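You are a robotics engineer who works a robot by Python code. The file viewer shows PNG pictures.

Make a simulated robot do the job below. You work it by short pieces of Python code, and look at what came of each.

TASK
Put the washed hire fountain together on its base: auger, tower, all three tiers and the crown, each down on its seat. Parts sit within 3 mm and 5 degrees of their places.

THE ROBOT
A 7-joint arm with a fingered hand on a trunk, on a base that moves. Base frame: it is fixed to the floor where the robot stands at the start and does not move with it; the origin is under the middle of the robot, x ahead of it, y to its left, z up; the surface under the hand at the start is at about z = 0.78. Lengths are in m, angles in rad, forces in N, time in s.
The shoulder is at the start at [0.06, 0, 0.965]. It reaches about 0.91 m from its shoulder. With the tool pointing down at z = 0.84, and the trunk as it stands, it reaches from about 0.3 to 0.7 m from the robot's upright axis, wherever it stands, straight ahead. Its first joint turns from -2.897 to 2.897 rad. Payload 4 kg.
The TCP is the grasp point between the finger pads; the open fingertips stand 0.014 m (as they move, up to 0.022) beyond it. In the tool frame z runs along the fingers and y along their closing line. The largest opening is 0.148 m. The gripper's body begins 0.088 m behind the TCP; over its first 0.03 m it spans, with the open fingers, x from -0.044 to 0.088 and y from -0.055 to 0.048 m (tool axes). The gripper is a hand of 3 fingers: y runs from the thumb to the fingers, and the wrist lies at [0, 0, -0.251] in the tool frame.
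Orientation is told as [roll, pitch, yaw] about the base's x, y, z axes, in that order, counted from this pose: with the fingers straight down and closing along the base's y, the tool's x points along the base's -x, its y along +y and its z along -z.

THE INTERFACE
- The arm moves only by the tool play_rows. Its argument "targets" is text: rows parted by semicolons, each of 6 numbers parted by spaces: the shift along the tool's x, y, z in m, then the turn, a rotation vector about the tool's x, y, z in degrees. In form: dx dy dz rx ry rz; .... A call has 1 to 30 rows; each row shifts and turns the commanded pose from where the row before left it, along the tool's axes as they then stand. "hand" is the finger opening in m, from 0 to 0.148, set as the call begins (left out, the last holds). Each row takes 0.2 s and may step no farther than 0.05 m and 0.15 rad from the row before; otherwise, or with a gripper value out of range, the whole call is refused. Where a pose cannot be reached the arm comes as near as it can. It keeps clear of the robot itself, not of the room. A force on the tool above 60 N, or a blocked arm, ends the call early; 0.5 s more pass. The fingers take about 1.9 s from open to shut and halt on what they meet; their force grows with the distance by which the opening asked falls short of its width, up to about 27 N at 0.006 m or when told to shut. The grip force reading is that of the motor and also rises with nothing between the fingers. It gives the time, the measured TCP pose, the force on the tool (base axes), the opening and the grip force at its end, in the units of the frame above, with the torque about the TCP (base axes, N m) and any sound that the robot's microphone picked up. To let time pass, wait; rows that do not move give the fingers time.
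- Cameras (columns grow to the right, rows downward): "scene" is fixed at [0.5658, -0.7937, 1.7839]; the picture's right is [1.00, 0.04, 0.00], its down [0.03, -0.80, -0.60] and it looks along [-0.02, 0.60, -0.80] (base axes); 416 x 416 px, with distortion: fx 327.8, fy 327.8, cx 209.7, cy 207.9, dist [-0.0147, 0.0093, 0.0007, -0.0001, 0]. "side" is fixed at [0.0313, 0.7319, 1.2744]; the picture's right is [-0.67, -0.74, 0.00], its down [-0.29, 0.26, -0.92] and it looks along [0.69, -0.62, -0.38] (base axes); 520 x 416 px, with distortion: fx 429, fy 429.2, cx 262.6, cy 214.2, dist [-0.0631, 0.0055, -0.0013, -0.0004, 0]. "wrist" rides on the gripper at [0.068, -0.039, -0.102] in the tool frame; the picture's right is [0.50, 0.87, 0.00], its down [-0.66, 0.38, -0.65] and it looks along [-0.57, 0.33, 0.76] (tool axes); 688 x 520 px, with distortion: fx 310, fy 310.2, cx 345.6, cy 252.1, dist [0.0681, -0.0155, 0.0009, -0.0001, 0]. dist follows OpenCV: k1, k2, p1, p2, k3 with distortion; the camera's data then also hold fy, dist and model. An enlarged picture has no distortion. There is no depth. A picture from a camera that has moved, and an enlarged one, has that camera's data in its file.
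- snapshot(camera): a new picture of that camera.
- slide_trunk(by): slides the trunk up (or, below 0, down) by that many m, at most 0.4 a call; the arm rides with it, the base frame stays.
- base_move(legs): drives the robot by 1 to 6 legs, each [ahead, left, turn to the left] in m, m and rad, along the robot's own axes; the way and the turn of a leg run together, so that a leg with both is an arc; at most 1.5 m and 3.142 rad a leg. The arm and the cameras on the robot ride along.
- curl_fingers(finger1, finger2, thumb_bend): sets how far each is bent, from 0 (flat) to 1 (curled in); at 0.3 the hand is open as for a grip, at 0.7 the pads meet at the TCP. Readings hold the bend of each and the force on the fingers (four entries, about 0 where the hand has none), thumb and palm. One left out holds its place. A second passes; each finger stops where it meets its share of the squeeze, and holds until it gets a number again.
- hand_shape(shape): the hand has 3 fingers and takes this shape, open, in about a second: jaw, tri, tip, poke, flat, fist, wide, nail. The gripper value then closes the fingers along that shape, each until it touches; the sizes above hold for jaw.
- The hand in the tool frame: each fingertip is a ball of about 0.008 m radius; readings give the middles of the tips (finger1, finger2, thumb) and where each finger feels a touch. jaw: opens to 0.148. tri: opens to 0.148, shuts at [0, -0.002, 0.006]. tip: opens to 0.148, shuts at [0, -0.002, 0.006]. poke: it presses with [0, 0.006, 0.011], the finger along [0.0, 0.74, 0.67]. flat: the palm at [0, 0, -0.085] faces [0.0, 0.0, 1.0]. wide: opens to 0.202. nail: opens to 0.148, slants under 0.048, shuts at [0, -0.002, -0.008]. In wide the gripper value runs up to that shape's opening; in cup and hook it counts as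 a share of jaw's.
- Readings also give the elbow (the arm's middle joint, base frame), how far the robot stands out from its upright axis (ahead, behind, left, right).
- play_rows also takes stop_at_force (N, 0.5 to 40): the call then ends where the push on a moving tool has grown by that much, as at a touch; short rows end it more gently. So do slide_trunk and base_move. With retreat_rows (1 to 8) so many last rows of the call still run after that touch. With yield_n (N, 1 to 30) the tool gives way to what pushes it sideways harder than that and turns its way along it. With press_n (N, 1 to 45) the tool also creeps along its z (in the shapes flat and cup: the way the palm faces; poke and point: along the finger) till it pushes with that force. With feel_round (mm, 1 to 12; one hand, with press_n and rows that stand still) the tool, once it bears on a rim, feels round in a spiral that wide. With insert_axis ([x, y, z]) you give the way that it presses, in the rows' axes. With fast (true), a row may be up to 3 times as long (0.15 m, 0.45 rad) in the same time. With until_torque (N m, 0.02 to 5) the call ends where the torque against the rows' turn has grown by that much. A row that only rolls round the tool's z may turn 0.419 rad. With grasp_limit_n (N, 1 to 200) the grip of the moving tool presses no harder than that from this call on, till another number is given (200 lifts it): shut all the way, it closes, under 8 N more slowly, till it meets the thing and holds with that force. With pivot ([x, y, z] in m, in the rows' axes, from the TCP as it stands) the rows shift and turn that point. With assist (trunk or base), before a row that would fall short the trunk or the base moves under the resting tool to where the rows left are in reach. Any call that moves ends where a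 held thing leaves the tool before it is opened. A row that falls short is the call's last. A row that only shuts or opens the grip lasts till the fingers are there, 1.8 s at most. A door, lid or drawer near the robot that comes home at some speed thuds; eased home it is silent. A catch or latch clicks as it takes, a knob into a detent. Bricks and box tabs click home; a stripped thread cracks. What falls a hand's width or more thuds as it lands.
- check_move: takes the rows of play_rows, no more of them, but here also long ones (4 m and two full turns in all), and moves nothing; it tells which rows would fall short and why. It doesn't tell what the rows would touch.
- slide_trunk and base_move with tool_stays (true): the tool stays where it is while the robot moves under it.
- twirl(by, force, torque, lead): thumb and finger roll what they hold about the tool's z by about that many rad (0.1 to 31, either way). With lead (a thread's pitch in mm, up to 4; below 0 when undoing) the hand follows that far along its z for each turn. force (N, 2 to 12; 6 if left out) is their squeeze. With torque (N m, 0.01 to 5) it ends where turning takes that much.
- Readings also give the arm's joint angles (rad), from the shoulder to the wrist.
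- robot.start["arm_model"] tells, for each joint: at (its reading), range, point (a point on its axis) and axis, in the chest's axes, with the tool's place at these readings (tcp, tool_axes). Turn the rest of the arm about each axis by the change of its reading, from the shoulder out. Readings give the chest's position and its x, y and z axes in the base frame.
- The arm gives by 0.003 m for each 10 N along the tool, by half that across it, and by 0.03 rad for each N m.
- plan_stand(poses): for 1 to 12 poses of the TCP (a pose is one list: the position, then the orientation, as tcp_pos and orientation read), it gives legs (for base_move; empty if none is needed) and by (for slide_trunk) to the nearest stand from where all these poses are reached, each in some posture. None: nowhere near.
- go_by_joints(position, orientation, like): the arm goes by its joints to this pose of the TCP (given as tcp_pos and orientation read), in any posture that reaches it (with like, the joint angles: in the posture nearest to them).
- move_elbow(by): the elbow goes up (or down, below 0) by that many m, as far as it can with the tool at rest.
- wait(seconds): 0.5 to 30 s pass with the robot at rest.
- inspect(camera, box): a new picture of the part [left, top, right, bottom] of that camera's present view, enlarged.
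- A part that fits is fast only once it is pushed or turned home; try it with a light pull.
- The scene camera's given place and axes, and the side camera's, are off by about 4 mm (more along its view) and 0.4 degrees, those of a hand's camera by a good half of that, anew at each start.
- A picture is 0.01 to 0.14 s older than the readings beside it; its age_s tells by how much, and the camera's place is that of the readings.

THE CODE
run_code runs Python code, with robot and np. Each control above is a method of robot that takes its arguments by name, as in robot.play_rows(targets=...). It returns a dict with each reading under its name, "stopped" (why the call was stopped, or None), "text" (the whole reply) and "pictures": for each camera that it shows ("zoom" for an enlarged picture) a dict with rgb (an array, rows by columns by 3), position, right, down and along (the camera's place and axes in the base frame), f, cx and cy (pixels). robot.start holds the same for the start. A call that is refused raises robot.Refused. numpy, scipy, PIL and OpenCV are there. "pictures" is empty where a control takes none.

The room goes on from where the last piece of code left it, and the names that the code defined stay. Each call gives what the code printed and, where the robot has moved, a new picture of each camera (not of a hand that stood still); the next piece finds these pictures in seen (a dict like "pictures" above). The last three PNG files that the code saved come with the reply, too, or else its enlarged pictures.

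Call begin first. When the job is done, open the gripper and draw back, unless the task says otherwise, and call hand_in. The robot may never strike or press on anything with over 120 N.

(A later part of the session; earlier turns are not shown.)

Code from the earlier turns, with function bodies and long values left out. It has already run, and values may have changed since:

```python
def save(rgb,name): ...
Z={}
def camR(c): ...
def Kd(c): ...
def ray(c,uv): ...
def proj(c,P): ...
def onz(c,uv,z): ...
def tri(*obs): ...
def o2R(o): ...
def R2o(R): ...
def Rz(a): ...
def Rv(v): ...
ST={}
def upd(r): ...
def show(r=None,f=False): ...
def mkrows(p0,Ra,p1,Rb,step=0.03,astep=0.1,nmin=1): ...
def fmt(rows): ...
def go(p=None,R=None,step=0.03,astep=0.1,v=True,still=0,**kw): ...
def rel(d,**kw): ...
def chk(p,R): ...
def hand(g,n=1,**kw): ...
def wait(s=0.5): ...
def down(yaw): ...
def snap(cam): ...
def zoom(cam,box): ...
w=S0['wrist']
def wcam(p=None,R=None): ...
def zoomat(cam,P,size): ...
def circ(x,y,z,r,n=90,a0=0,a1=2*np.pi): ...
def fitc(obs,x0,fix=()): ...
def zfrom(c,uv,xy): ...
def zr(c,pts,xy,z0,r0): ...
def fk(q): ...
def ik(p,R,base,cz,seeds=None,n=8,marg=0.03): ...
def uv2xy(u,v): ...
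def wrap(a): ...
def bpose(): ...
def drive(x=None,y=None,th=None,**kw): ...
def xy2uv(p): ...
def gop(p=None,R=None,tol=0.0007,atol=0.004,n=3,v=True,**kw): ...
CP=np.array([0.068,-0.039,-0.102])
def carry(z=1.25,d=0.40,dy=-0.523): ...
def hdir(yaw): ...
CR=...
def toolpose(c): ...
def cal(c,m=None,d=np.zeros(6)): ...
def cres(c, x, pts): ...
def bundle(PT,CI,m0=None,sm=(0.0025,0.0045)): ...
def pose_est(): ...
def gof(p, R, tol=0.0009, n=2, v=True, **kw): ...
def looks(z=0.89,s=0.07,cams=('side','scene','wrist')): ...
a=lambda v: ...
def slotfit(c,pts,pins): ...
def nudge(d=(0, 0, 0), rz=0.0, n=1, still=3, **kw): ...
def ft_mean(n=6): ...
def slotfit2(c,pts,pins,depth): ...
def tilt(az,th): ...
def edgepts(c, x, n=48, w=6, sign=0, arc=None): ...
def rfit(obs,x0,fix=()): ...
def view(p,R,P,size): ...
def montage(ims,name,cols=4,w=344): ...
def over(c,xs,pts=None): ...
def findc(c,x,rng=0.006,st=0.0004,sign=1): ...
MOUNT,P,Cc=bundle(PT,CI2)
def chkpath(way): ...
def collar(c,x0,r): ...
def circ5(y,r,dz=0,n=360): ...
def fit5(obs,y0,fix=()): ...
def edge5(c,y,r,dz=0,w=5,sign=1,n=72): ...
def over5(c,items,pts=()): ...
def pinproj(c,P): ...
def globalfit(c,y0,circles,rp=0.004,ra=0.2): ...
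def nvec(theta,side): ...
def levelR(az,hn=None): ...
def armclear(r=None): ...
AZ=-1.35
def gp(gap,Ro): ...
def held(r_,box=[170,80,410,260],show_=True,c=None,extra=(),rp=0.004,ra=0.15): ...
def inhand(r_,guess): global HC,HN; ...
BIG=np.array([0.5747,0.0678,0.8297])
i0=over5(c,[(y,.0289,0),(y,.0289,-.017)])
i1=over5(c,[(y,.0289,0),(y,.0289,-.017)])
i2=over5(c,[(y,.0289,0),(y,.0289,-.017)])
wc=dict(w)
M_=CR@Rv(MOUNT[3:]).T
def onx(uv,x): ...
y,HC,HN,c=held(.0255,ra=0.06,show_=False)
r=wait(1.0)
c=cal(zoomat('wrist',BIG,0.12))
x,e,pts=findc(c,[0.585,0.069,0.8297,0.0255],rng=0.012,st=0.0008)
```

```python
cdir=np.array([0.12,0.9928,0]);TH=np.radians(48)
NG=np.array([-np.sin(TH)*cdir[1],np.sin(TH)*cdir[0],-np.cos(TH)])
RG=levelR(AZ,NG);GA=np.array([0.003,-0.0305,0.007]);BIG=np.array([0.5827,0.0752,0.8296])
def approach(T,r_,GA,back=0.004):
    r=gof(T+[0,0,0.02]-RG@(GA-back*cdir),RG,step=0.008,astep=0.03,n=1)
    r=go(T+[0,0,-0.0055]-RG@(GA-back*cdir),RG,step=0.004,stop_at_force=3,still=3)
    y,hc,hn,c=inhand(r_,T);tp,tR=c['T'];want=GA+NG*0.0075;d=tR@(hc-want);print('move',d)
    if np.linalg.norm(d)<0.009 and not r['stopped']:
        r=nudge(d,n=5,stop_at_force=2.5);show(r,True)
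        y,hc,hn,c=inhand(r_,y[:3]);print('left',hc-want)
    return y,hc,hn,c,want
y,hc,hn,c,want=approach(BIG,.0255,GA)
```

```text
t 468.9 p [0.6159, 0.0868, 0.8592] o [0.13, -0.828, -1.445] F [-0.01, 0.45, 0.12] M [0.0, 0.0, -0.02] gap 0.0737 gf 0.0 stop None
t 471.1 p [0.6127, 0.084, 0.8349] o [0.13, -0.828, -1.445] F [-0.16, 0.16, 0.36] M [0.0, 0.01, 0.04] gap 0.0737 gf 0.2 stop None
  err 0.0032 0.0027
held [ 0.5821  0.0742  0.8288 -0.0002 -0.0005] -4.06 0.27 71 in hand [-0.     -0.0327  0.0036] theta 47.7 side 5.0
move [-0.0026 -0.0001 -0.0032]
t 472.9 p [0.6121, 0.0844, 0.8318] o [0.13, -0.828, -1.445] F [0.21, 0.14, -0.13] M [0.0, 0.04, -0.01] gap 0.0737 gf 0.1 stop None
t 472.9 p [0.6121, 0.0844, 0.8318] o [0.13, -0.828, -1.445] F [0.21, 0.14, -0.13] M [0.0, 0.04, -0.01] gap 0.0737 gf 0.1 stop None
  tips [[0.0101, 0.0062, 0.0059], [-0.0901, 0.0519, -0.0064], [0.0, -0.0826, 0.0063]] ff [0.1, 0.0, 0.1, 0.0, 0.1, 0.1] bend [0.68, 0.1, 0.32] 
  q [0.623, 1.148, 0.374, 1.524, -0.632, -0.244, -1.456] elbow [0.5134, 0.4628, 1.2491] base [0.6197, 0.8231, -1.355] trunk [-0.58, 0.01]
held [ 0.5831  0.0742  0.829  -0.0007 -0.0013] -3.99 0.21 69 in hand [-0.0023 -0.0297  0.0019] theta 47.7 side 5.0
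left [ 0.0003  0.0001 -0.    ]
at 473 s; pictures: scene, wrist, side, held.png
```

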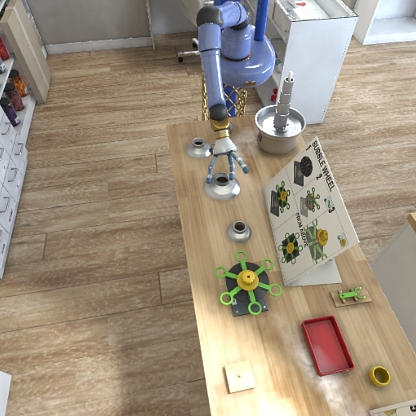

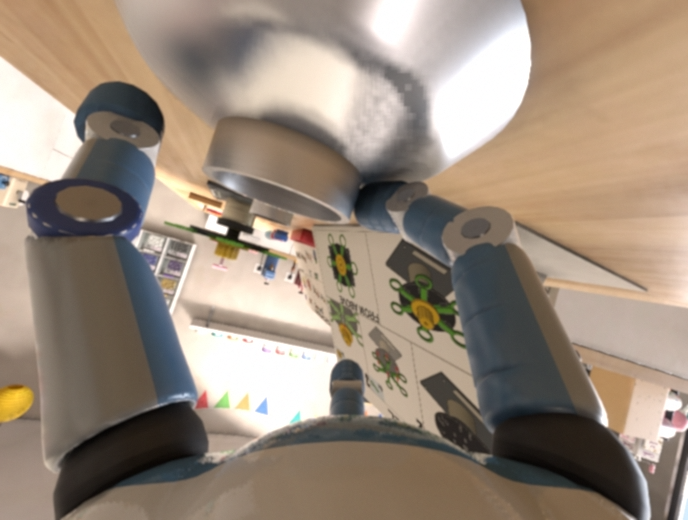

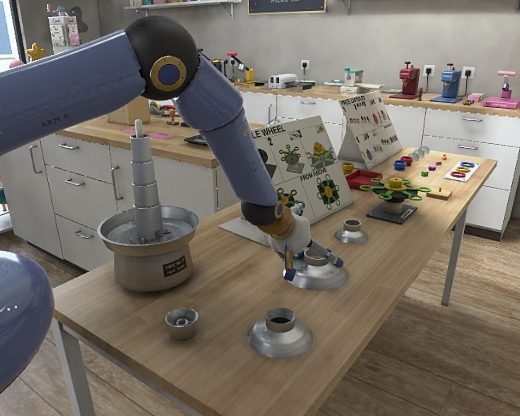

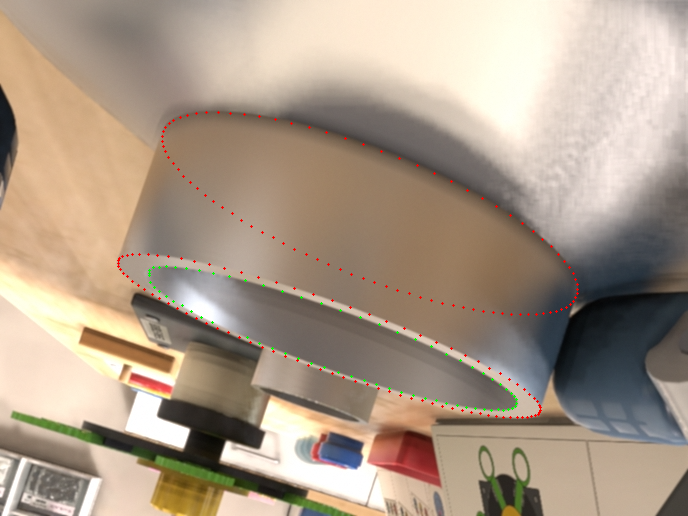

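```python
r=nudge([0,0,0],still=0,grasp_limit_n=11)
r=upd(robot.curl_fingers(finger1=0.69,thumb_bend=0.36));show(r,True)
r=upd(robot.curl_fingers(finger1=0.71,thumb_bend=0.50));r=wait(1.0);show(r,True);print(r.get('touch'))
if r['finger forces'][4]>6:
    r=nudge([0,0,0.02],n=6);show(r,True)
    HC=hc+[0,0.010,0];HN=hn
    y,HC,HN,c=held(.0255,ra=0.08)
```

```text
t 473.2 p [0.6121, 0.0844, 0.8318] o [0.13, -0.828, -1.445] F [-0.4, -0.25, 0.0] M [0.01, 0.02, 0.03] gap 0.0737 gf 0.0 stop None
t 474.4 p [0.6121, 0.0844, 0.8318] o [0.13, -0.828, -1.445] F [0.03, -0.1, -0.11] M [-0.01, 0.01, 0.05] gap 0.0629 gf 0.5 stop None
  tips [[0.0089, 0.0047, 0.0063], [-0.0901, 0.0519, -0.0064], [0.0004, -0.0716, 0.0056]] ff [0.1, 0.1, 0.0, 0.0, 0.1, 0.0] bend [0.69, 0.1, 0.38] 
  q [0.623, 1.148, 0.374, 1.524, -0.632, -0.244, -1.456] elbow [0.5134, 0.4628, 1.2491] base [0.6197, 0.8231, -1.355] trunk [-0.58, 0.01]
t 476.4 p [0.612, 0.0844, 0.8318] o [0.128, -0.828, -1.444] F [-0.41, -0.23, -0.2] M [-0.02, 0.05, -0.03] gap 0.0535 gf 8.2 stop None
  tips [[0.0058, 0.0086, 0.0065], [-0.0901, 0.0519, -0.0064], [0.0005, -0.0593, 0.0091]] ff [8.0, 0.1, 0.0, 0.0, 8.3, 0.1] bend [0.69, 0.1, 0.49] 
  q [0.621, 1.147, 0.37, 1.525, -0.63, -0.244, -1.456] elbow [0.5134, 0.4628, 1.2491] base [0.6197, 0.8231, -1.355] trunk [-0.58, 0.01]
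[[0.0045, 0.0028, 0.0071], None, [0.0011, -0.0538, 0.0073]]
t 478.3 p [0.6129, 0.0836, 0.8528] o [0.133, -0.829, -1.445] F [-0.07, 0.06, -0.98] M [-0.04, 0.02, -0.04] gap 0.0535 gf 8.5 stop None
t 478.3 p [0.6129, 0.0836, 0.8528] o [0.133, -0.829, -1.445] F [-0.07, 0.06, -0.98] M [-0.04, 0.02, -0.04] gap 0.0535 gf 8.5 stop None
  tips [[0.0058, 0.0086, 0.0065], [-0.0901, 0.0519, -0.0064], [0.0005, -0.0593, 0.0091]] ff [8.1, 0.1, 0.1, 0.0, 8.3, 0.1] bend [0.69, 0.1, 0.49] 
  q [0.634, 1.101, 0.389, 1.552, -0.637, -0.22, -1.442] elbow [0.5153, 0.4706, 1.2661] base [0.6197, 0.8231, -1.355] trunk [-0.58, 0.01]
held [ 0.5905  0.0726  0.8495  0.0054 -0.0123] -3.93 0.13 67 in hand [-0.0034 -0.024   0.0045] theta 47.9 side 4.4
at 478 s; pictures: scene, wrist, side, held.png
```

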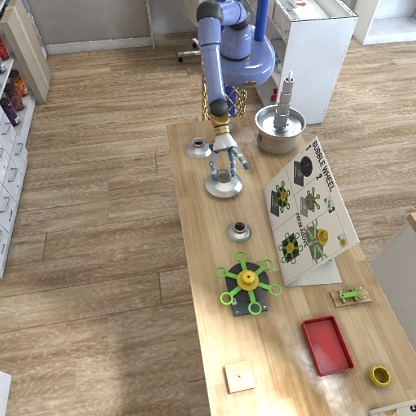

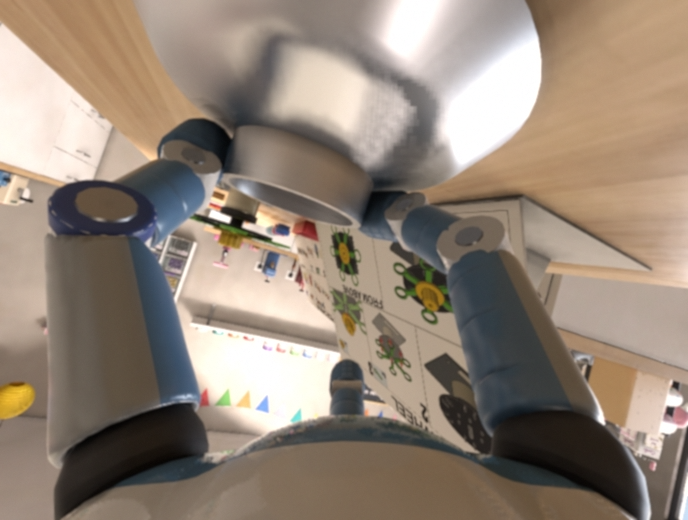

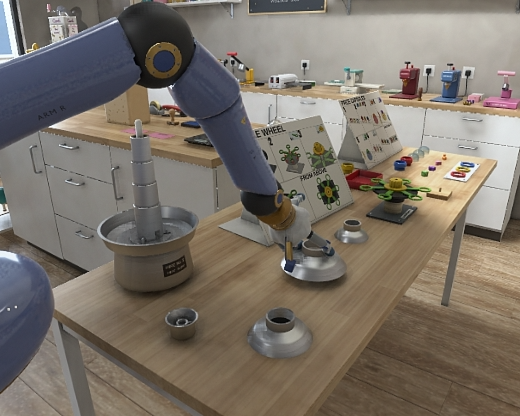

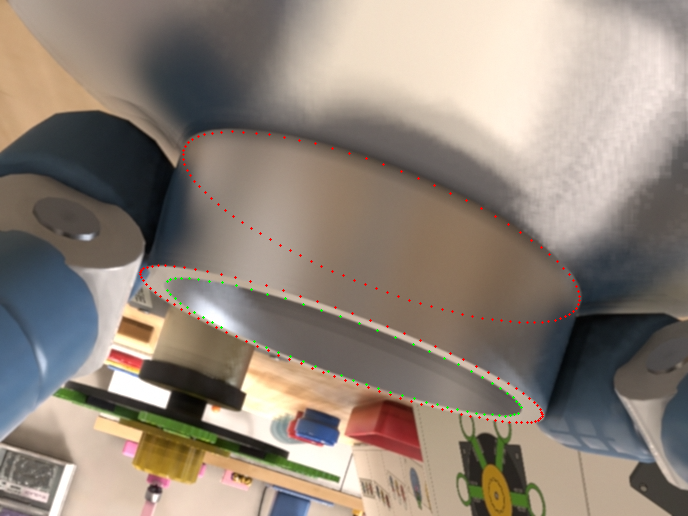

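```python
AZF=-1.75
r=nudge([0,0,0.06],n=6,still=0)
for P_,az in [([0.60,0.12,1.0],-1.4),([0.62,0.21,1.11],-1.55),([0.66,0.29,1.20],AZF)]:
    R=levelR(az);r=go(np.array(P_)-R@HC,R,step=0.012,astep=0.04);print(r['joint angles'],armclear(),r['finger forces'])
    if r['stopped']:break
r=wait(0.5)
y,HC,HN,c=held(.0255,ra=0.12)
R=levelR(AZF)
print(chkpath([(np.array([0.824,0.351,1.20])-R@HC,R),(np.array([0.824,0.351,0.965])-R@HC,R)]))
```

```text
t 479.9 p [0.612, 0.0854, 0.9102] o [0.133, -0.829, -1.445] F [-0.4, -0.3, -1.5] M [0.03, -0.04, -0.02] gap 0.0535 gf 8.4 stop None
t 482.1 p [0.6224, 0.1307, 1.0026] o [0.124, -0.833, -1.493] F [0.4, 0.0, -1.1] M [0.0, -0.07, -0.02] gap 0.0532 gf 7.6 stop None
[0.684, 0.665, 0.456, 1.843, -0.574, -0.112, -1.319] 0.249 [8.0, 0.0, 0.0, 0.0, 8.1, 0.0]
t 484.9 p [0.6453, 0.2141, 1.1121] o [0.11, -0.832, -1.64] F [0.0, 0.1, -0.8] M [0.05, 0.02, 0.01] gap 0.0532 gf 8.2 stop None
  err 0.0025 0.0089
[0.536, 0.197, 0.349, 2.114, -0.387, 0.007, -1.173] 0.208 [7.9, 0.0, 0.0, 0.1, 8.1, 0.0]
t 487.4 p [0.6832, 0.2921, 1.2024] o [0.113, -0.842, -1.828] F [0.2, 0.3, -1.1] M [0.0, -0.03, 0.02] gap 0.053 gf 7.9 stop None
[-0.115, -0.138, -0.073, 2.18, -0.794, 0.396, -0.473] 0.224 [7.8, 0.0, 0.0, 0.0, 8.1, 0.1]
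held [ 0.6586  0.2898  1.1997 -0.0016  0.0047] -4.01 0.17 57 in hand [-0.0037 -0.0241  0.0052] theta 48.2 side 4.6
7
every row is in reach
fingertips at the last pose, as now bent (base frame): [[0.859, 0.351, 0.961], [0.885, 0.291, 1.044], [0.791, 0.358, 0.958]]
at 488 s; pictures: scene, wrist, side, held.png
```

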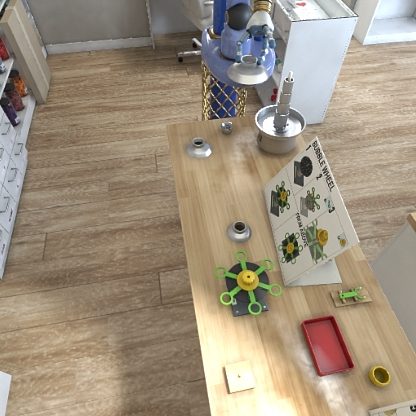

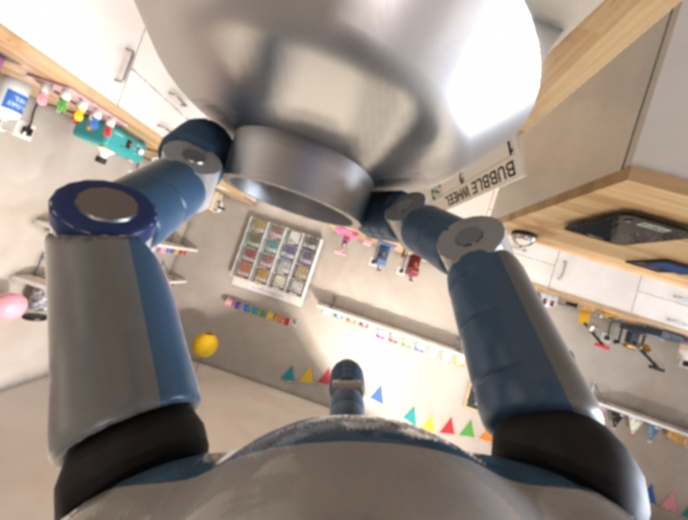

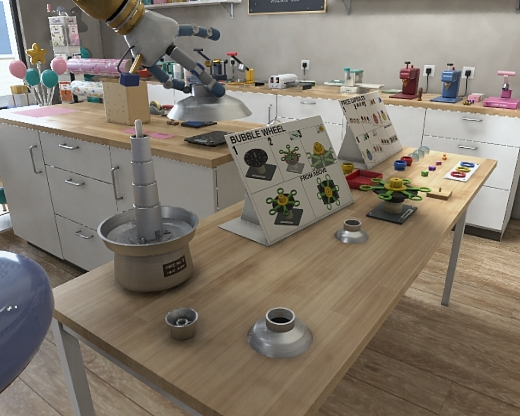

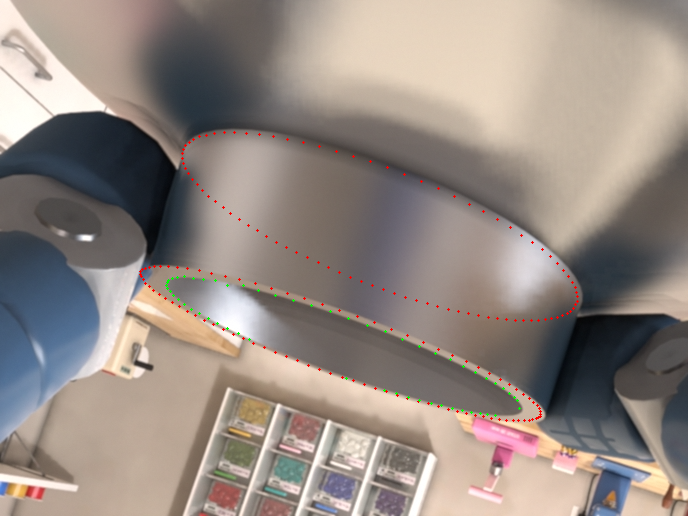

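```python
FX=np.array([0.824,0.3508]);RL=levelR(AZF)
r=gof(np.array([*FX,1.195])-RL@HC,RL,step=0.012,n=1);print(r['joint angles'],armclear())
r=nudge([0,0,-0.065],n=16,stop_at_force=2.5)
Z['w1']=zoom('wrist',[170,80,410,300]);Z['w1s']=zoomat('side',[.821,.35,1.11],0.17)
print(ST['p']+ST['R']@HC)
```

```text
t 492.5 p [0.8497, 0.3528, 1.1968] o [0.114, -0.836, -1.836] F [-0.13, -0.18, -1.09] M [0.02, -0.04, 0.03] gap 0.053 gf 7.8 stop None
[-0.288, -0.035, 0.302, 2.086, -0.99, 0.778, 0.082] 0.209
t 496.5 p [0.8492, 0.3529, 1.1322] o [0.114, -0.836, -1.836] F [0.23, -0.28, -1.41] M [-0.01, -0.01, 0.0] gap 0.0528 gf 7.8 stop None
[0.8245 0.351  1.1297]
at 497 s; pictures: scene, wrist, side, 500_zoom.png, 501_zoom.png
```

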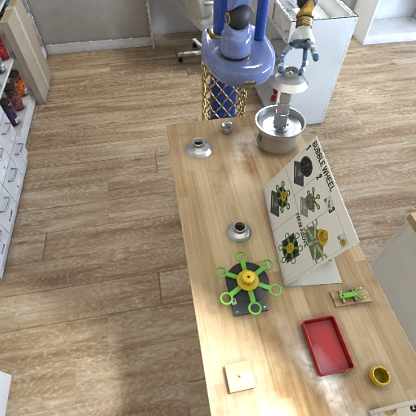

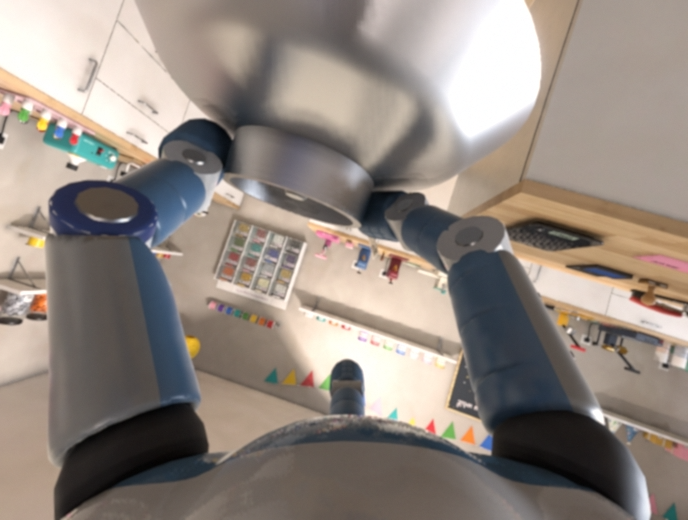

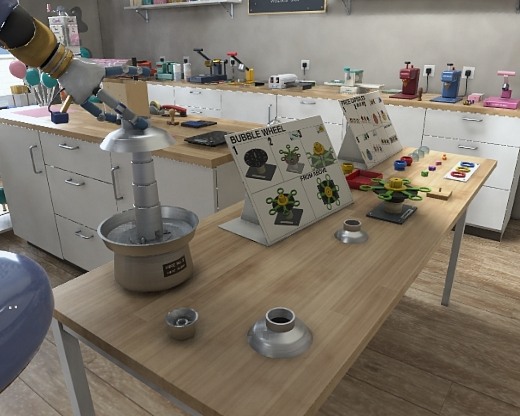

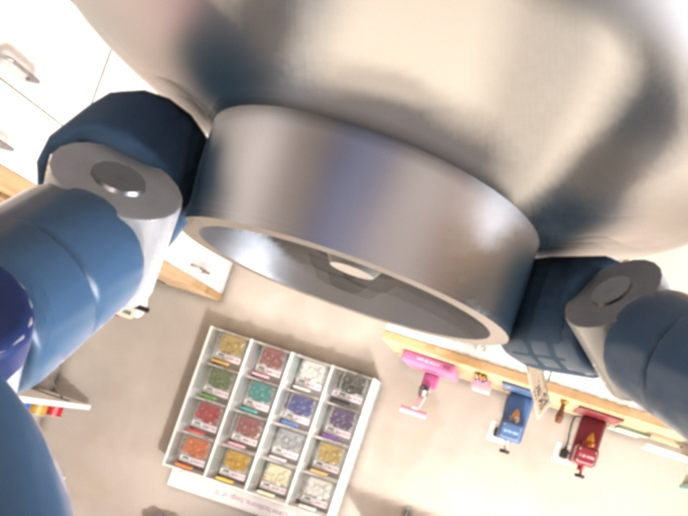

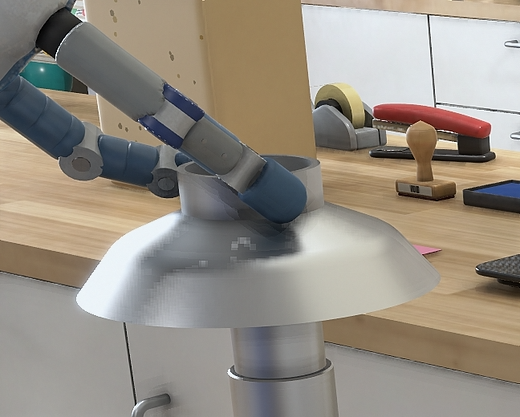

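```python
cs=Z['w1s']
def lat(c,uv,P):
    # signed sideways miss of the ray through uv from the vertical through P
    o,v=ray(c,uv);h=v[:2]/np.linalg.norm(v[:2]);n=np.array([h[1],-h[0]]);return -float((np.array(P[:2])-o[:2])@n)
def mid(c,a_,b_,P=(0.82,0.35)): l,r_=lat(c,a_,P),lat(c,b_,P);return round((l+r_)/2*1e3,2),round((r_-l)/2*1e3,2)
print('rim',mid(cs,(76,299),(440,276)),'collar',mid(cs,(176,168),(320,163)),'step',mid(cs,(228,374),(334,368)),'sec4',mid(cs,(232,340),(323,335)))
Z['w1c']=zoomat('scene',[.821,.35,1.09],0.2)
```

```text
rim (-4.32, 73.85) collar (-4.22, 28.56) step (-0.33, 21.98) sec4 (-0.27, 18.75)
at 497 s; pictures: 503_zoom.png
```

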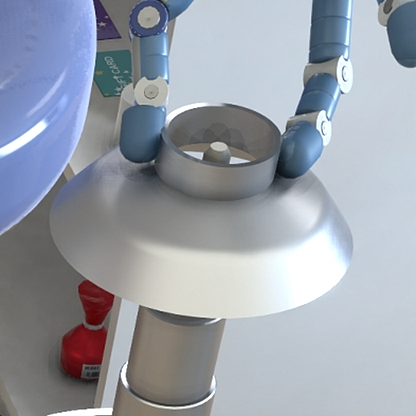

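```python
cw=cal(Z['w1']);print('wrist: collar',mid(cw,(184,224),(510,338),FX),'tip',mid(cw,(329,259),(381,275),FX))
VD=np.r_[FX,0]-cw['position'];VD[2]=0;VD/=np.linalg.norm(VD);VR=np.array([VD[1],-VD[0],0]);print(VD,VR)
r=nudge(VD*0.004,n=3)
r=nudge([0,0,-0.058],n=18,stop_at_force=2.5)
Z['w2']=zoom('wrist',[170,110,410,330]);Z['w2s']=zoomat('side',[.821,.35,1.03],0.165)
print(ST['p']+ST['R']@HC,armclear())
```

```text
wrist: collar (-1.36, -28.91) tip (-0.61, -4.67)
[-0.0578 -0.9983  0.    ] [-0.9983  0.0578  0.    ]
t 497.8 p [0.8494, 0.3496, 1.1319] o [0.114, -0.836, -1.836] F [0.15, -0.27, -1.14] M [0.01, -0.04, -0.03] gap 0.0528 gf 7.7 stop None
t 502.2 p [0.8501, 0.3516, 1.0751] o [0.114, -0.836, -1.836] F [0.18, -0.07, -1.38] M [0.02, -0.09, 0.0] gap 0.0528 gf 8.0 stop None
[0.8254 0.3497 1.0726] 0.129
at 502 s; pictures: scene, wrist, side, 506_zoom.png, 507_zoom.png
```

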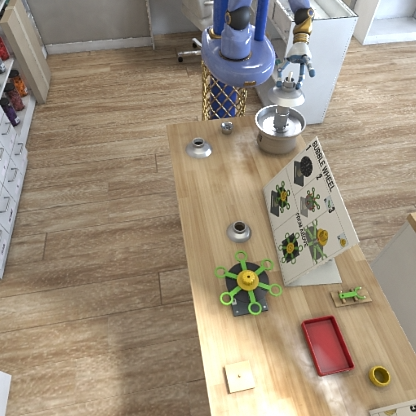

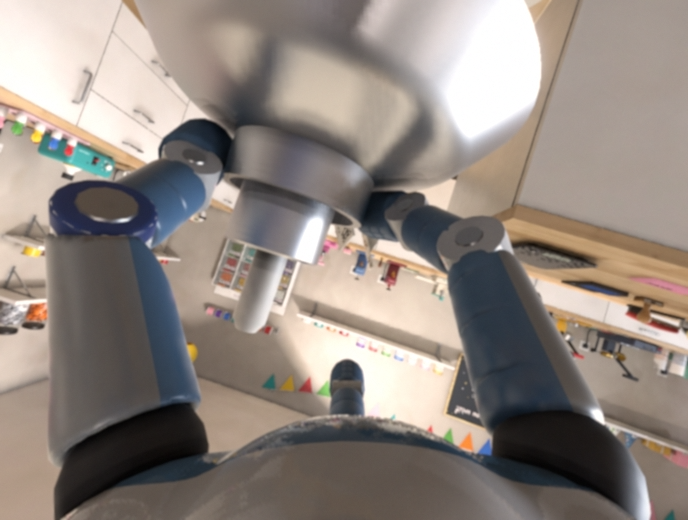

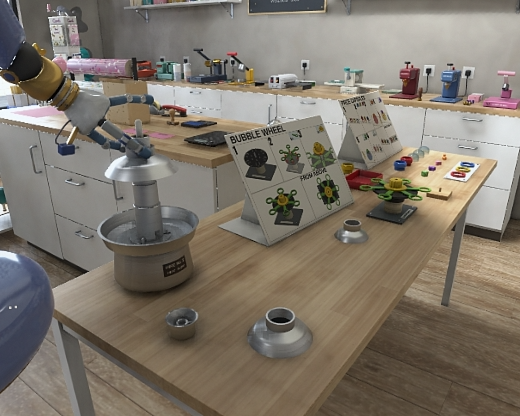

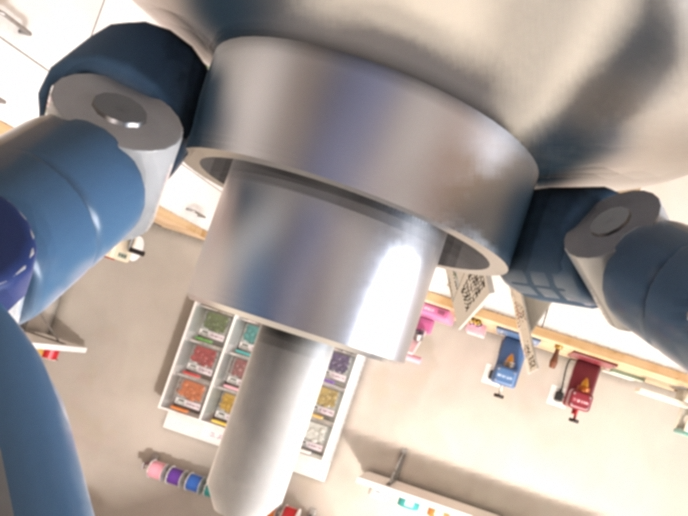

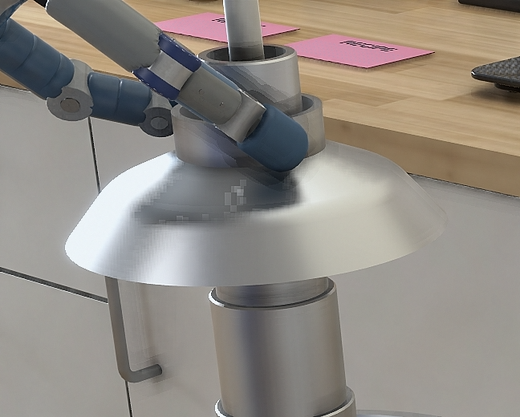

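```python
cw=cal(Z['w2']);cs=Z['w2s']
print('wrist collar',mid(cw,(184,155),(509,268),FX),'low',mid(cw,(215,52),(538,172),FX),'tower',mid(cw,(226,182),(443,238),FX),mid(cw,(190,294),(404,360),FX))
print('side collar',mid(cs,(171,107),(322,103)),'tower top',mid(cs,(196,59),(298,53)),'rim',mid(cs,(65,248),(448,222)),'sec2',mid(cs,(210,305),(338,297)),mid(cs,(219,400),(346,388)))
Z['w2z']=zoomat('side',[.821,.35,1.075],0.07);Z['w2y']=zoomat('side',[.821,.35,0.975],0.07)
```

```text
wrist collar (-1.55, -28.38) low (-1.0, -28.59) tower (1.1, -18.55) (0.76, -18.43)
side collar (-2.29, 28.37) tower top (-0.2, 19.1) rim (-2.65, 73.73) sec2 (-0.23, 25.06) (-0.96, 25.37)
at 502 s; pictures: 509_zoom.png, 510_zoom.png
```

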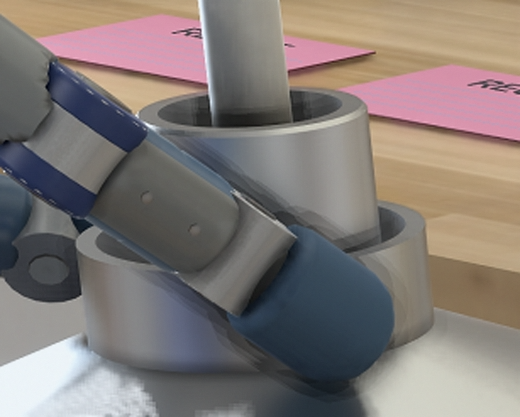

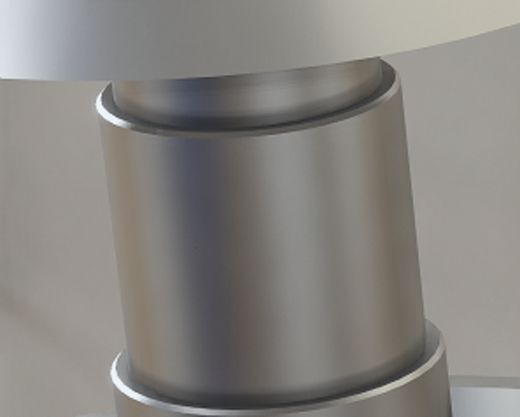

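```python
NS=np.array([-0.436,-0.9,0])
def solve(dw,ds): return np.r_[np.linalg.solve(np.array([VR[:2],NS[:2]]),[dw,ds])/1e3,0]
r=nudge(solve(2.3,2.1),n=3)
r=nudge([0,0,-0.049],n=20,stop_at_force=2.5);print(ST['p']+ST['R']@HC,armclear(),r['finger forces'],r['joint angles'])
Z['w3']=zoom('wrist',[190,110,400,270]);Z['w3s']=zoomat('side',[.821,.35,1.025],0.07)
```

```text
t 503.5 p [0.8494, 0.3482, 1.0759] o [0.114, -0.836, -1.836] F [0.08, 0.18, -1.31] M [-0.03, -0.03, 0.0] gap 0.0528 gf 7.7 stop None
t 508.3 p [0.8472, 0.348, 1.0249] o [0.114, -0.836, -1.836] F [0.34, 0.22, -1.12] M [0.01, 0.0, 0.0] gap 0.0528 gf 7.3 stop None
[0.8225 0.3461 1.0224] 0.115 [7.6, 0.0, 0.0, 0.0, 7.9, 0.0] [-0.339, 0.319, 0.272, 2.309, -1.693, 0.716, 0.927]
at 508 s; pictures: scene, wrist, side, 513_zoom.png, 514_zoom.png
```

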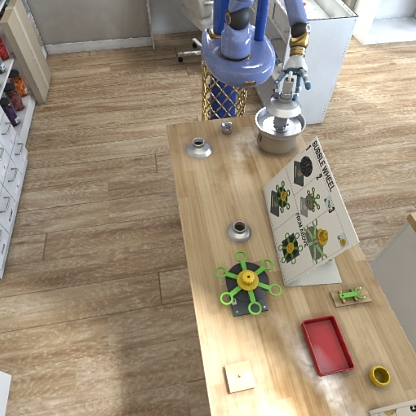

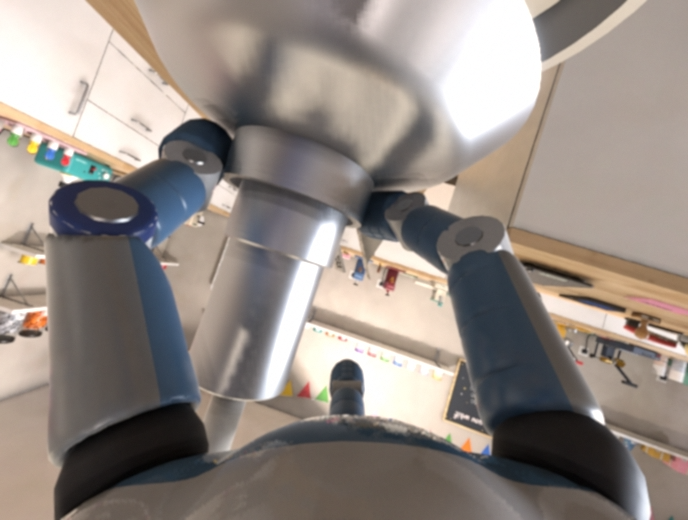

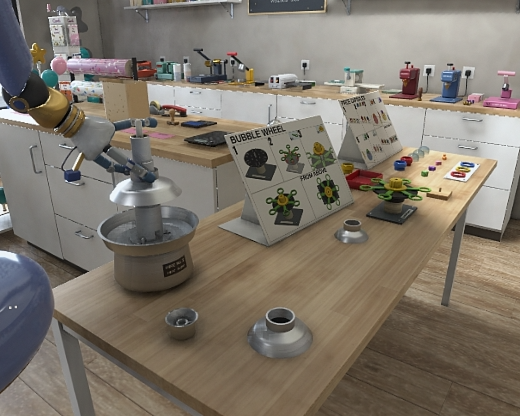

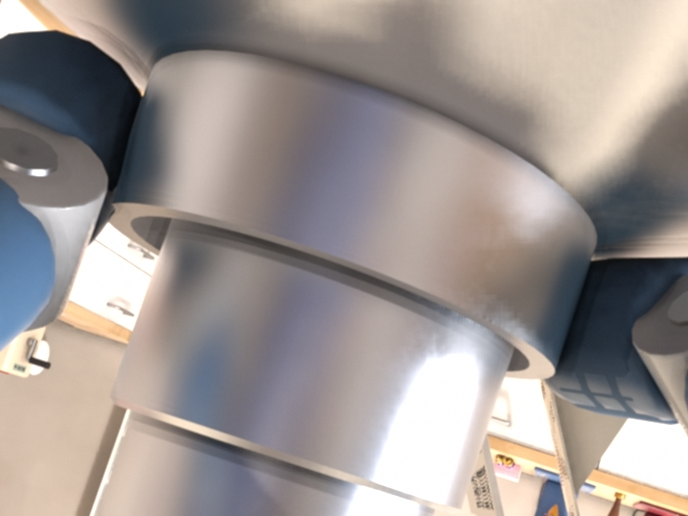

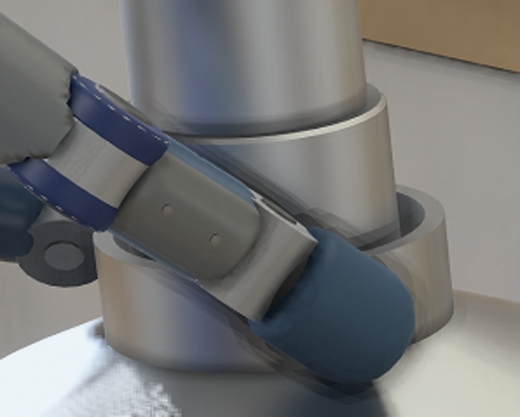

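```python
cw=cal(Z['w3']);cs=Z['w3s']
print('wrist collar',mid(cw,(111,211),(555,368),FX),'low',mid(cw,(148,80),(596,242),FX),'tower',mid(cw,(160,252),(507,374),FX),mid(cw,(112,397),(462,505),FX))
print('side collar',mid(cs,(93,238),(445,215)),'low',mid(cs,(104,335),(453,310)),'tower',mid(cs,(122,40),(360,30)),'sec3 right',lat(cs,(387,110),(.82,.35))*1e3,lat(cs,(398,220),(.82,.35))*1e3)
```

```text
wrist collar (0.35, -27.7) low (0.8, -28.17) tower (-0.09, -21.87) (-0.11, -21.6)
side collar (0.57, 28.51) low (0.38, 28.49) tower (-0.63, 18.94) sec3 right 21.3407121037001 21.321379282850454
at 508 s; pictures: none, as the robot has not moved
```

```python
r=nudge(solve(-0.6,-1.1),n=2)
r=nudge([0,0,-0.014],n=16,stop_at_force=2.5);print(ST['p']+ST['R']@HC,r['finger forces'])
Z['w3']=zoom('wrist',[190,110,400,270]);Z['w3s']=zoomat('side',[.821,.35,1.0],0.16)
```

```text
t 509.4 p [0.8471, 0.3502, 1.0257] o [0.114, -0.836, -1.836] F [0.35, -0.18, -1.5] M [-0.06, -0.04, 0.02] gap 0.0528 gf 7.9 stop None
t 513.4 p [0.8485, 0.3492, 1.0125] o [0.114, -0.836, -1.836] F [0.3, -0.44, -1.37] M [-0.02, -0.03, 0.0] gap 0.0528 gf 7.3 stop None
[0.8238 0.3473 1.01  ] [7.6, 0.0, 0.0, 0.0, 7.8, 0.1]
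at 513 s; pictures: scene, wrist, side, 518_zoom.png, 519_zoom.png
```

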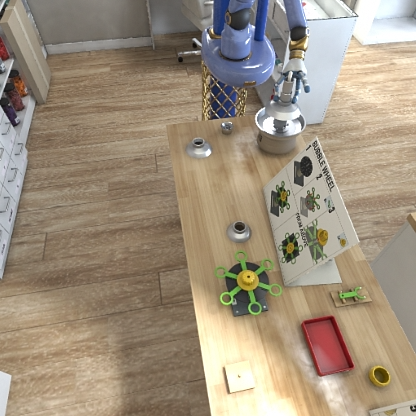

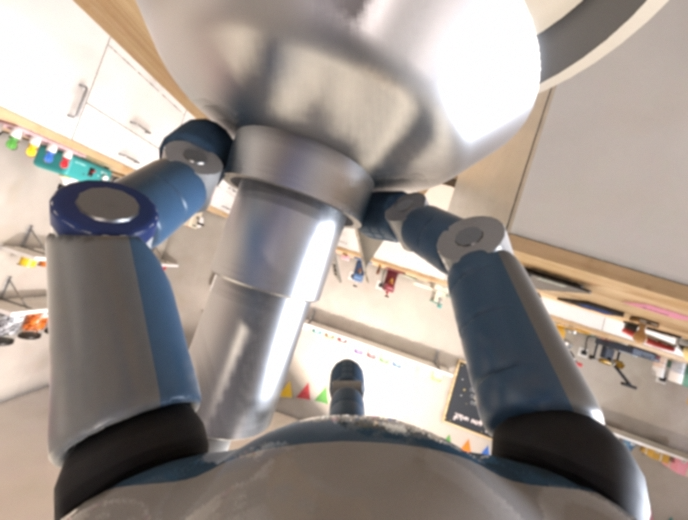

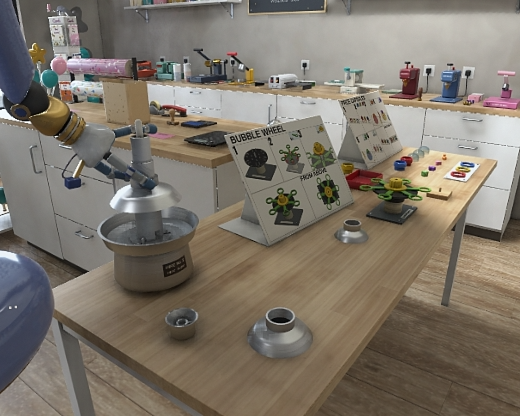

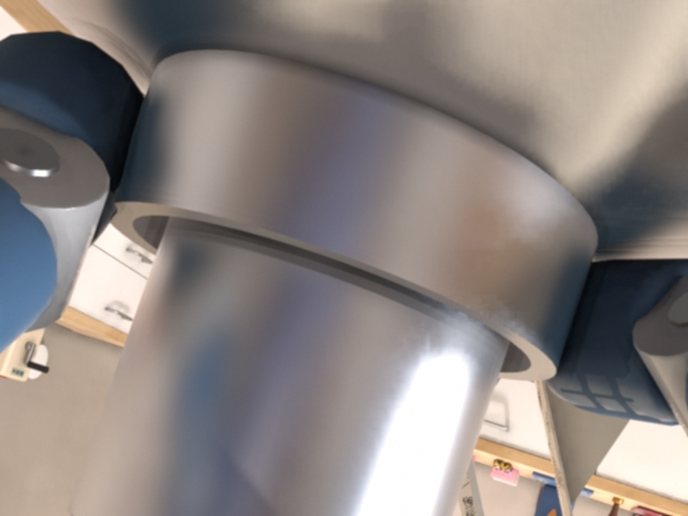

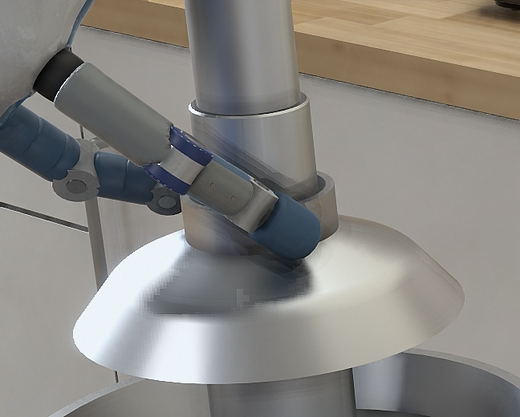

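```python
r=nudge([0,0,-0.025],n=18,stop_at_force=3.5);print(ST['p']+ST['R']@HC,r['finger forces'],armclear())
if not r['stopped']:
    r=nudge([0,0,-0.022],n=22,stop_at_force=4);print(ST['p']+ST['R']@HC,r['finger forces'],armclear())
r=wait(0.5);show(r,True)
Z['w3']=zoom('wrist',[190,110,400,270]);Z['w3s']=zoomat('side',[.821,.35,0.99],0.24)
```

```text
t 517.8 p [0.848, 0.3485, 0.9875] o [0.114, -0.836, -1.836] F [0.13, 0.5, -1.15] M [0.01, -0.04, -0.01] gap 0.0527 gf 8.1 stop None
[0.8233 0.3466 0.985 ] [7.6, 0.0, 0.0, 0.1, 7.7, 0.0] 0.116
t 522.1 p [0.8467, 0.3505, 0.9709] o [0.108, -0.835, -1.832] F [-0.1, 1.6, 0.9] M [0.05, 0.06, -0.01] gap 0.0527 gf 8.0 stop stopped in row 19: the force on the tool changed by as much as was asked; the commanded pose now lies on the row's line, as far along as the tool got
[0.822  0.3486 0.9685] [8.1, 0.0, 0.0, 0.1, 7.9, 0.0] 0.117
t 522.6 p [0.8467, 0.3505, 0.971] o [0.11, -0.835, -1.832] F [0.14, 0.73, 0.68] M [0.03, 0.06, 0.02] gap 0.0527 gf 8.1 stop None
  tips [[0.0047, 0.0087, 0.006], [-0.0901, 0.0519, -0.0064], [0.0007, -0.058, 0.0085]] ff [8.0, 0.0, 0.1, 0.0, 7.9, 0.1] bend [0.69, 0.1, 0.49] 
  q [-0.353, 0.478, 0.262, 2.323, -1.888, 0.78, 1.159] elbow [0.7402, 0.6107, 1.4265] base [0.6197, 0.8231, -1.355] trunk [-0.58, 0.01]
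at 523 s; pictures: scene, wrist, side, 524_zoom.png, 525_zoom.png
```

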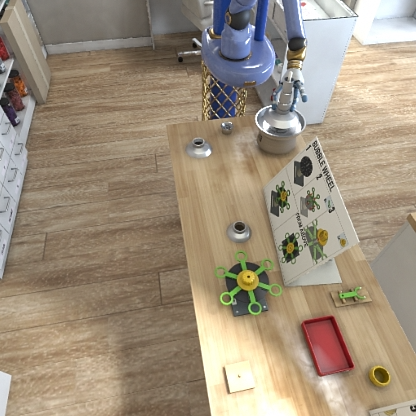

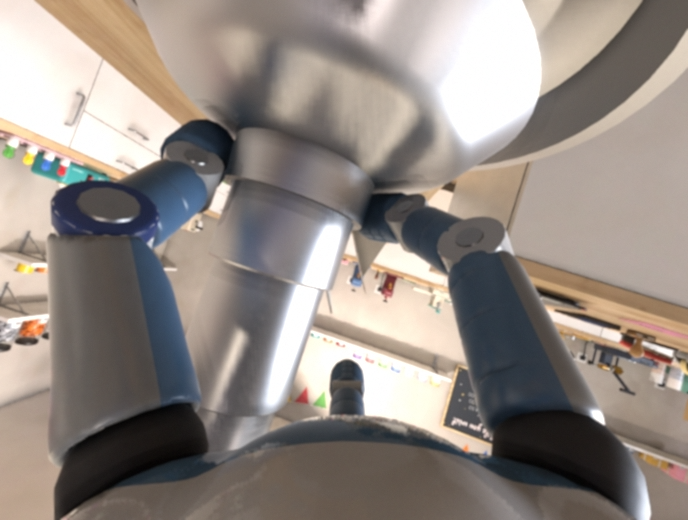

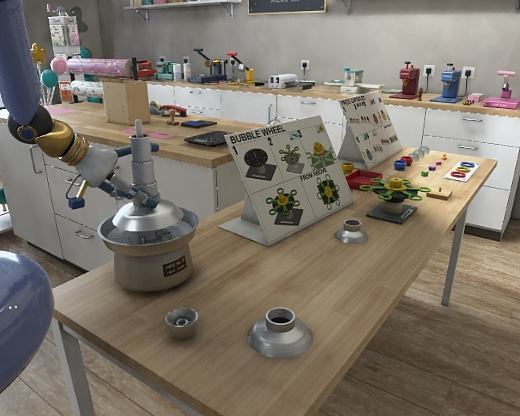

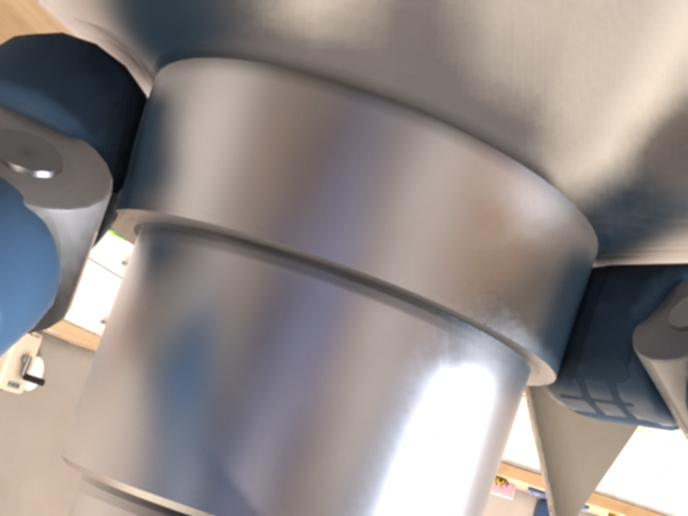

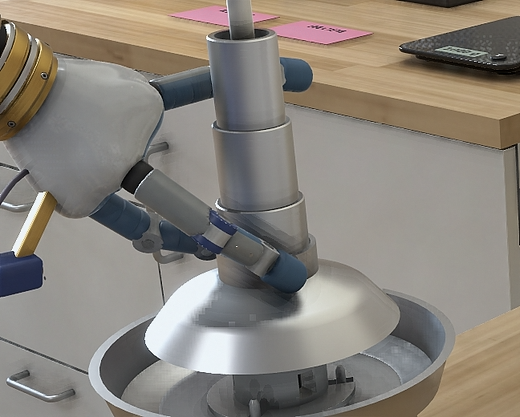

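```python
def release_side(tb=0.33):
    r=upd(robot.curl_fingers(thumb_bend=tb));show(r,True)
    cy=ST['R']@cdir;cy[2]=0;cy/=np.linalg.norm(cy);back=np.array([-cy[1],cy[0],0]);back*=np.sign(back@(-ST['R'][:,2]))
    r=nudge(cy*0.006+[0,0,0.002],n=3,grasp_limit_n=200);r=wait(0.5);show(r,True)
    return back
back=release_side();print(back)
if max(ST['r']['finger forces'])<1.0:
    r=nudge(back*0.075+[0,0,0.02],n=16,stop_at_force=2.5);show(r,True)
Z['v1']=zoom('wrist',[120,20,480,400]);Z['v1s']=zoomat('side',[.821,.35,0.99],0.24)
```

```text
t 523.9 p [0.8485, 0.3496, 0.9725] o [0.114, -0.838, -1.837] F [2.42, -0.27, 0.85] M [-0.04, -0.01, 0.02] gap 0.066 gf 2.4 stop None
  tips [[0.0064, 0.0035, 0.0053], [-0.0901, 0.0519, -0.0064], [-0.0002, -0.0767, 0.0078]] ff [5.6, 0.0, 0.0, 0.1, 0.1, 0.0] bend [0.7, 0.1, 0.35] 
  q [-0.353, 0.478, 0.262, 2.321, -1.892, 0.778, 1.162] elbow [0.7398, 0.6121, 1.4275] base [0.6197, 0.8231, -1.355] trunk [-0.58, 0.01]
t 525.5 p [0.8521, 0.3492, 0.9738] o [0.112, -0.838, -1.837] F [0.28, -0.54, 1.48] M [0.02, 0.01, -0.02] gap 0.0795 gf 1.1 stop None
t 526.0 p [0.8521, 0.3492, 0.974] o [0.112, -0.838, -1.837] F [0.39, -0.03, 2.86] M [-0.04, -0.04, 0.01] gap 0.0798 gf 2.0 stop None
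  tips [[0.0144, 0.0064, 0.0083], [-0.0901, 0.0519, -0.0064], [0.0001, -0.088, 0.0028]] ff [3.2, 0.1, 0.0, 0.0, 0.0, 0.0] bend [0.65, 0.1, 0.32] 
  q [-0.36, 0.48, 0.265, 2.306, -1.868, 0.78, 1.14] elbow [0.7434, 0.6144, 1.4264] base [0.6197, 0.8231, -1.355] trunk [-0.58, 0.01]
[0.1011 0.9949 0.    ]
at 526 s; pictures: scene, wrist, side, 530_zoom.png, 531_zoom.png
```

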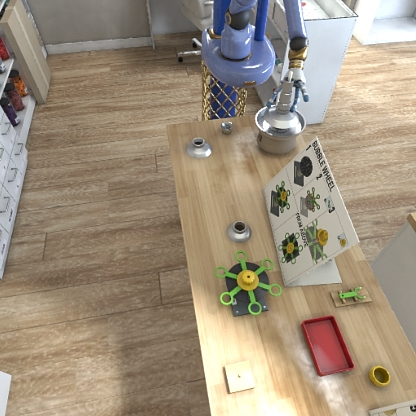

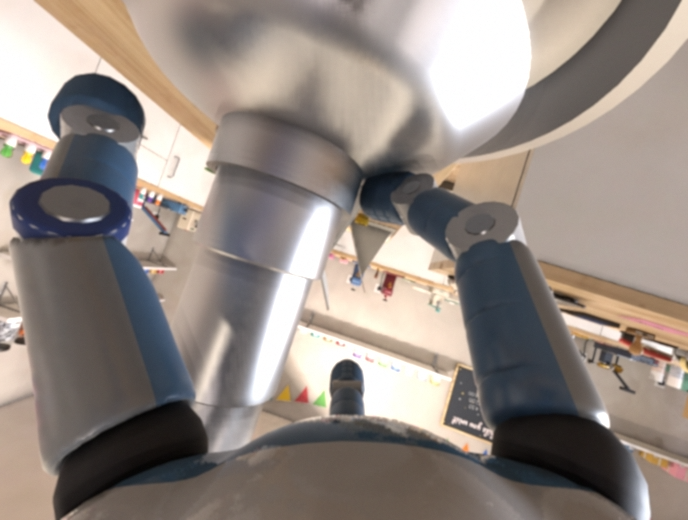

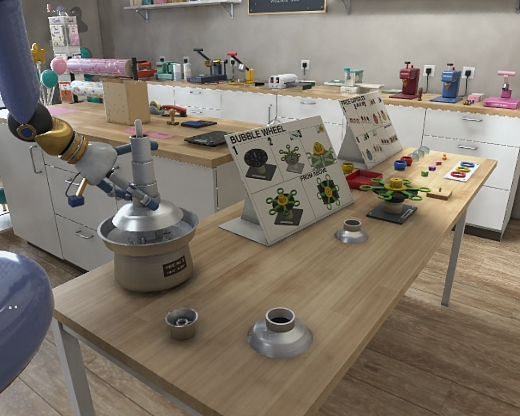

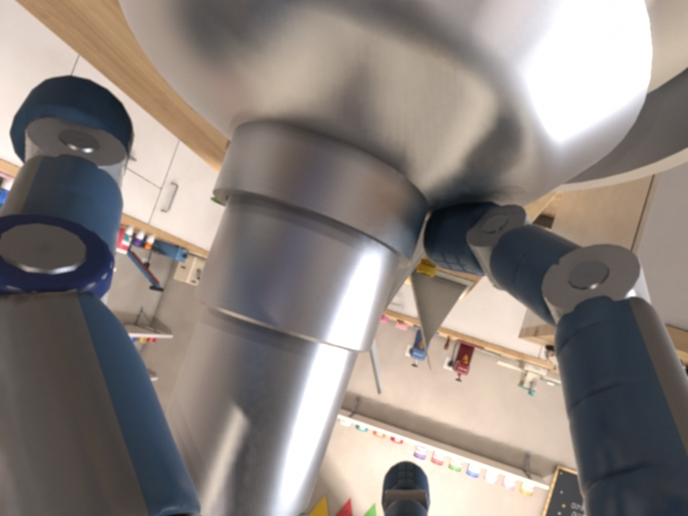

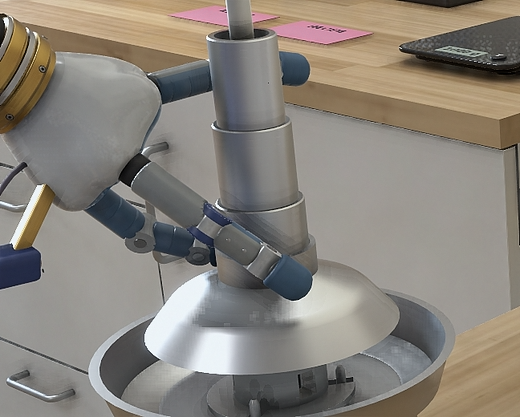

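```python
r=nudge([0,0,0.009],n=4);r=wait(0.5);show(r,True)
if max(r['finger forces'])<1.0:
    r=nudge(back*0.075+[0,0,0.02],n=16,stop_at_force=2.5);show(r,True)
Z['v1']=zoom('wrist',[120,20,480,400]);Z['v1s']=zoomat('side',[.821,.35,0.99],0.24)
```

```text
t 527.7 p [0.8524, 0.3486, 0.9828] o [0.112, -0.838, -1.834] F [0.01, -0.09, -0.02] M [0.01, -0.02, 0.0] gap 0.0705 gf 0.0 stop None
t 528.2 p [0.8524, 0.3486, 0.9828] o [0.112, -0.838, -1.834] F [0.23, -0.17, -0.35] M [-0.01, 0.03, -0.03] gap 0.0705 gf 0.1 stop None
  tips [[0.0223, 0.006, 0.0113], [-0.0901, 0.0519, -0.0064], [-0.0002, -0.0759, 0.006]] ff [0.0, 0.1, 0.0, 0.1, 0.1, 0.1] bend [0.61, 0.1, 0.35] 
  q [-0.358, 0.452, 0.267, 2.307, -1.838, 0.768, 1.107] elbow [0.7347, 0.6182, 1.4309] base [0.6197, 0.8231, -1.355] trunk [-0.58, 0.01]
t 532.2 p [0.8599, 0.4236, 1.0028] o [0.112, -0.838, -1.834] F [-0.08, -0.15, 0.23] M [-0.04, -0.01, -0.01] gap 0.0705 gf 0.0 stop None
t 532.2 p [0.8599, 0.4236, 1.0028] o [0.112, -0.838, -1.834] F [-0.08, -0.15, 0.23] M [-0.04, -0.01, -0.01] gap 0.0705 gf 0.0 stop None
  tips [[0.0223, 0.006, 0.0113], [-0.0901, 0.0519, -0.0064], [-0.0002, -0.0759, 0.006]] ff [0.0, 0.0, 0.0, 0.0, 0.0, 0.1] bend [0.61, 0.1, 0.35] 
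  q [-0.464, 0.33, 0.361, 2.438, -1.658, 0.852, 1.124] elbow [0.7269, 0.6626, 1.4553] base [0.6197, 0.8231, -1.355] trunk [-0.58, 0.01]
at 532 s; pictures: scene, wrist, side, 536_zoom.png, 537_zoom.png
```

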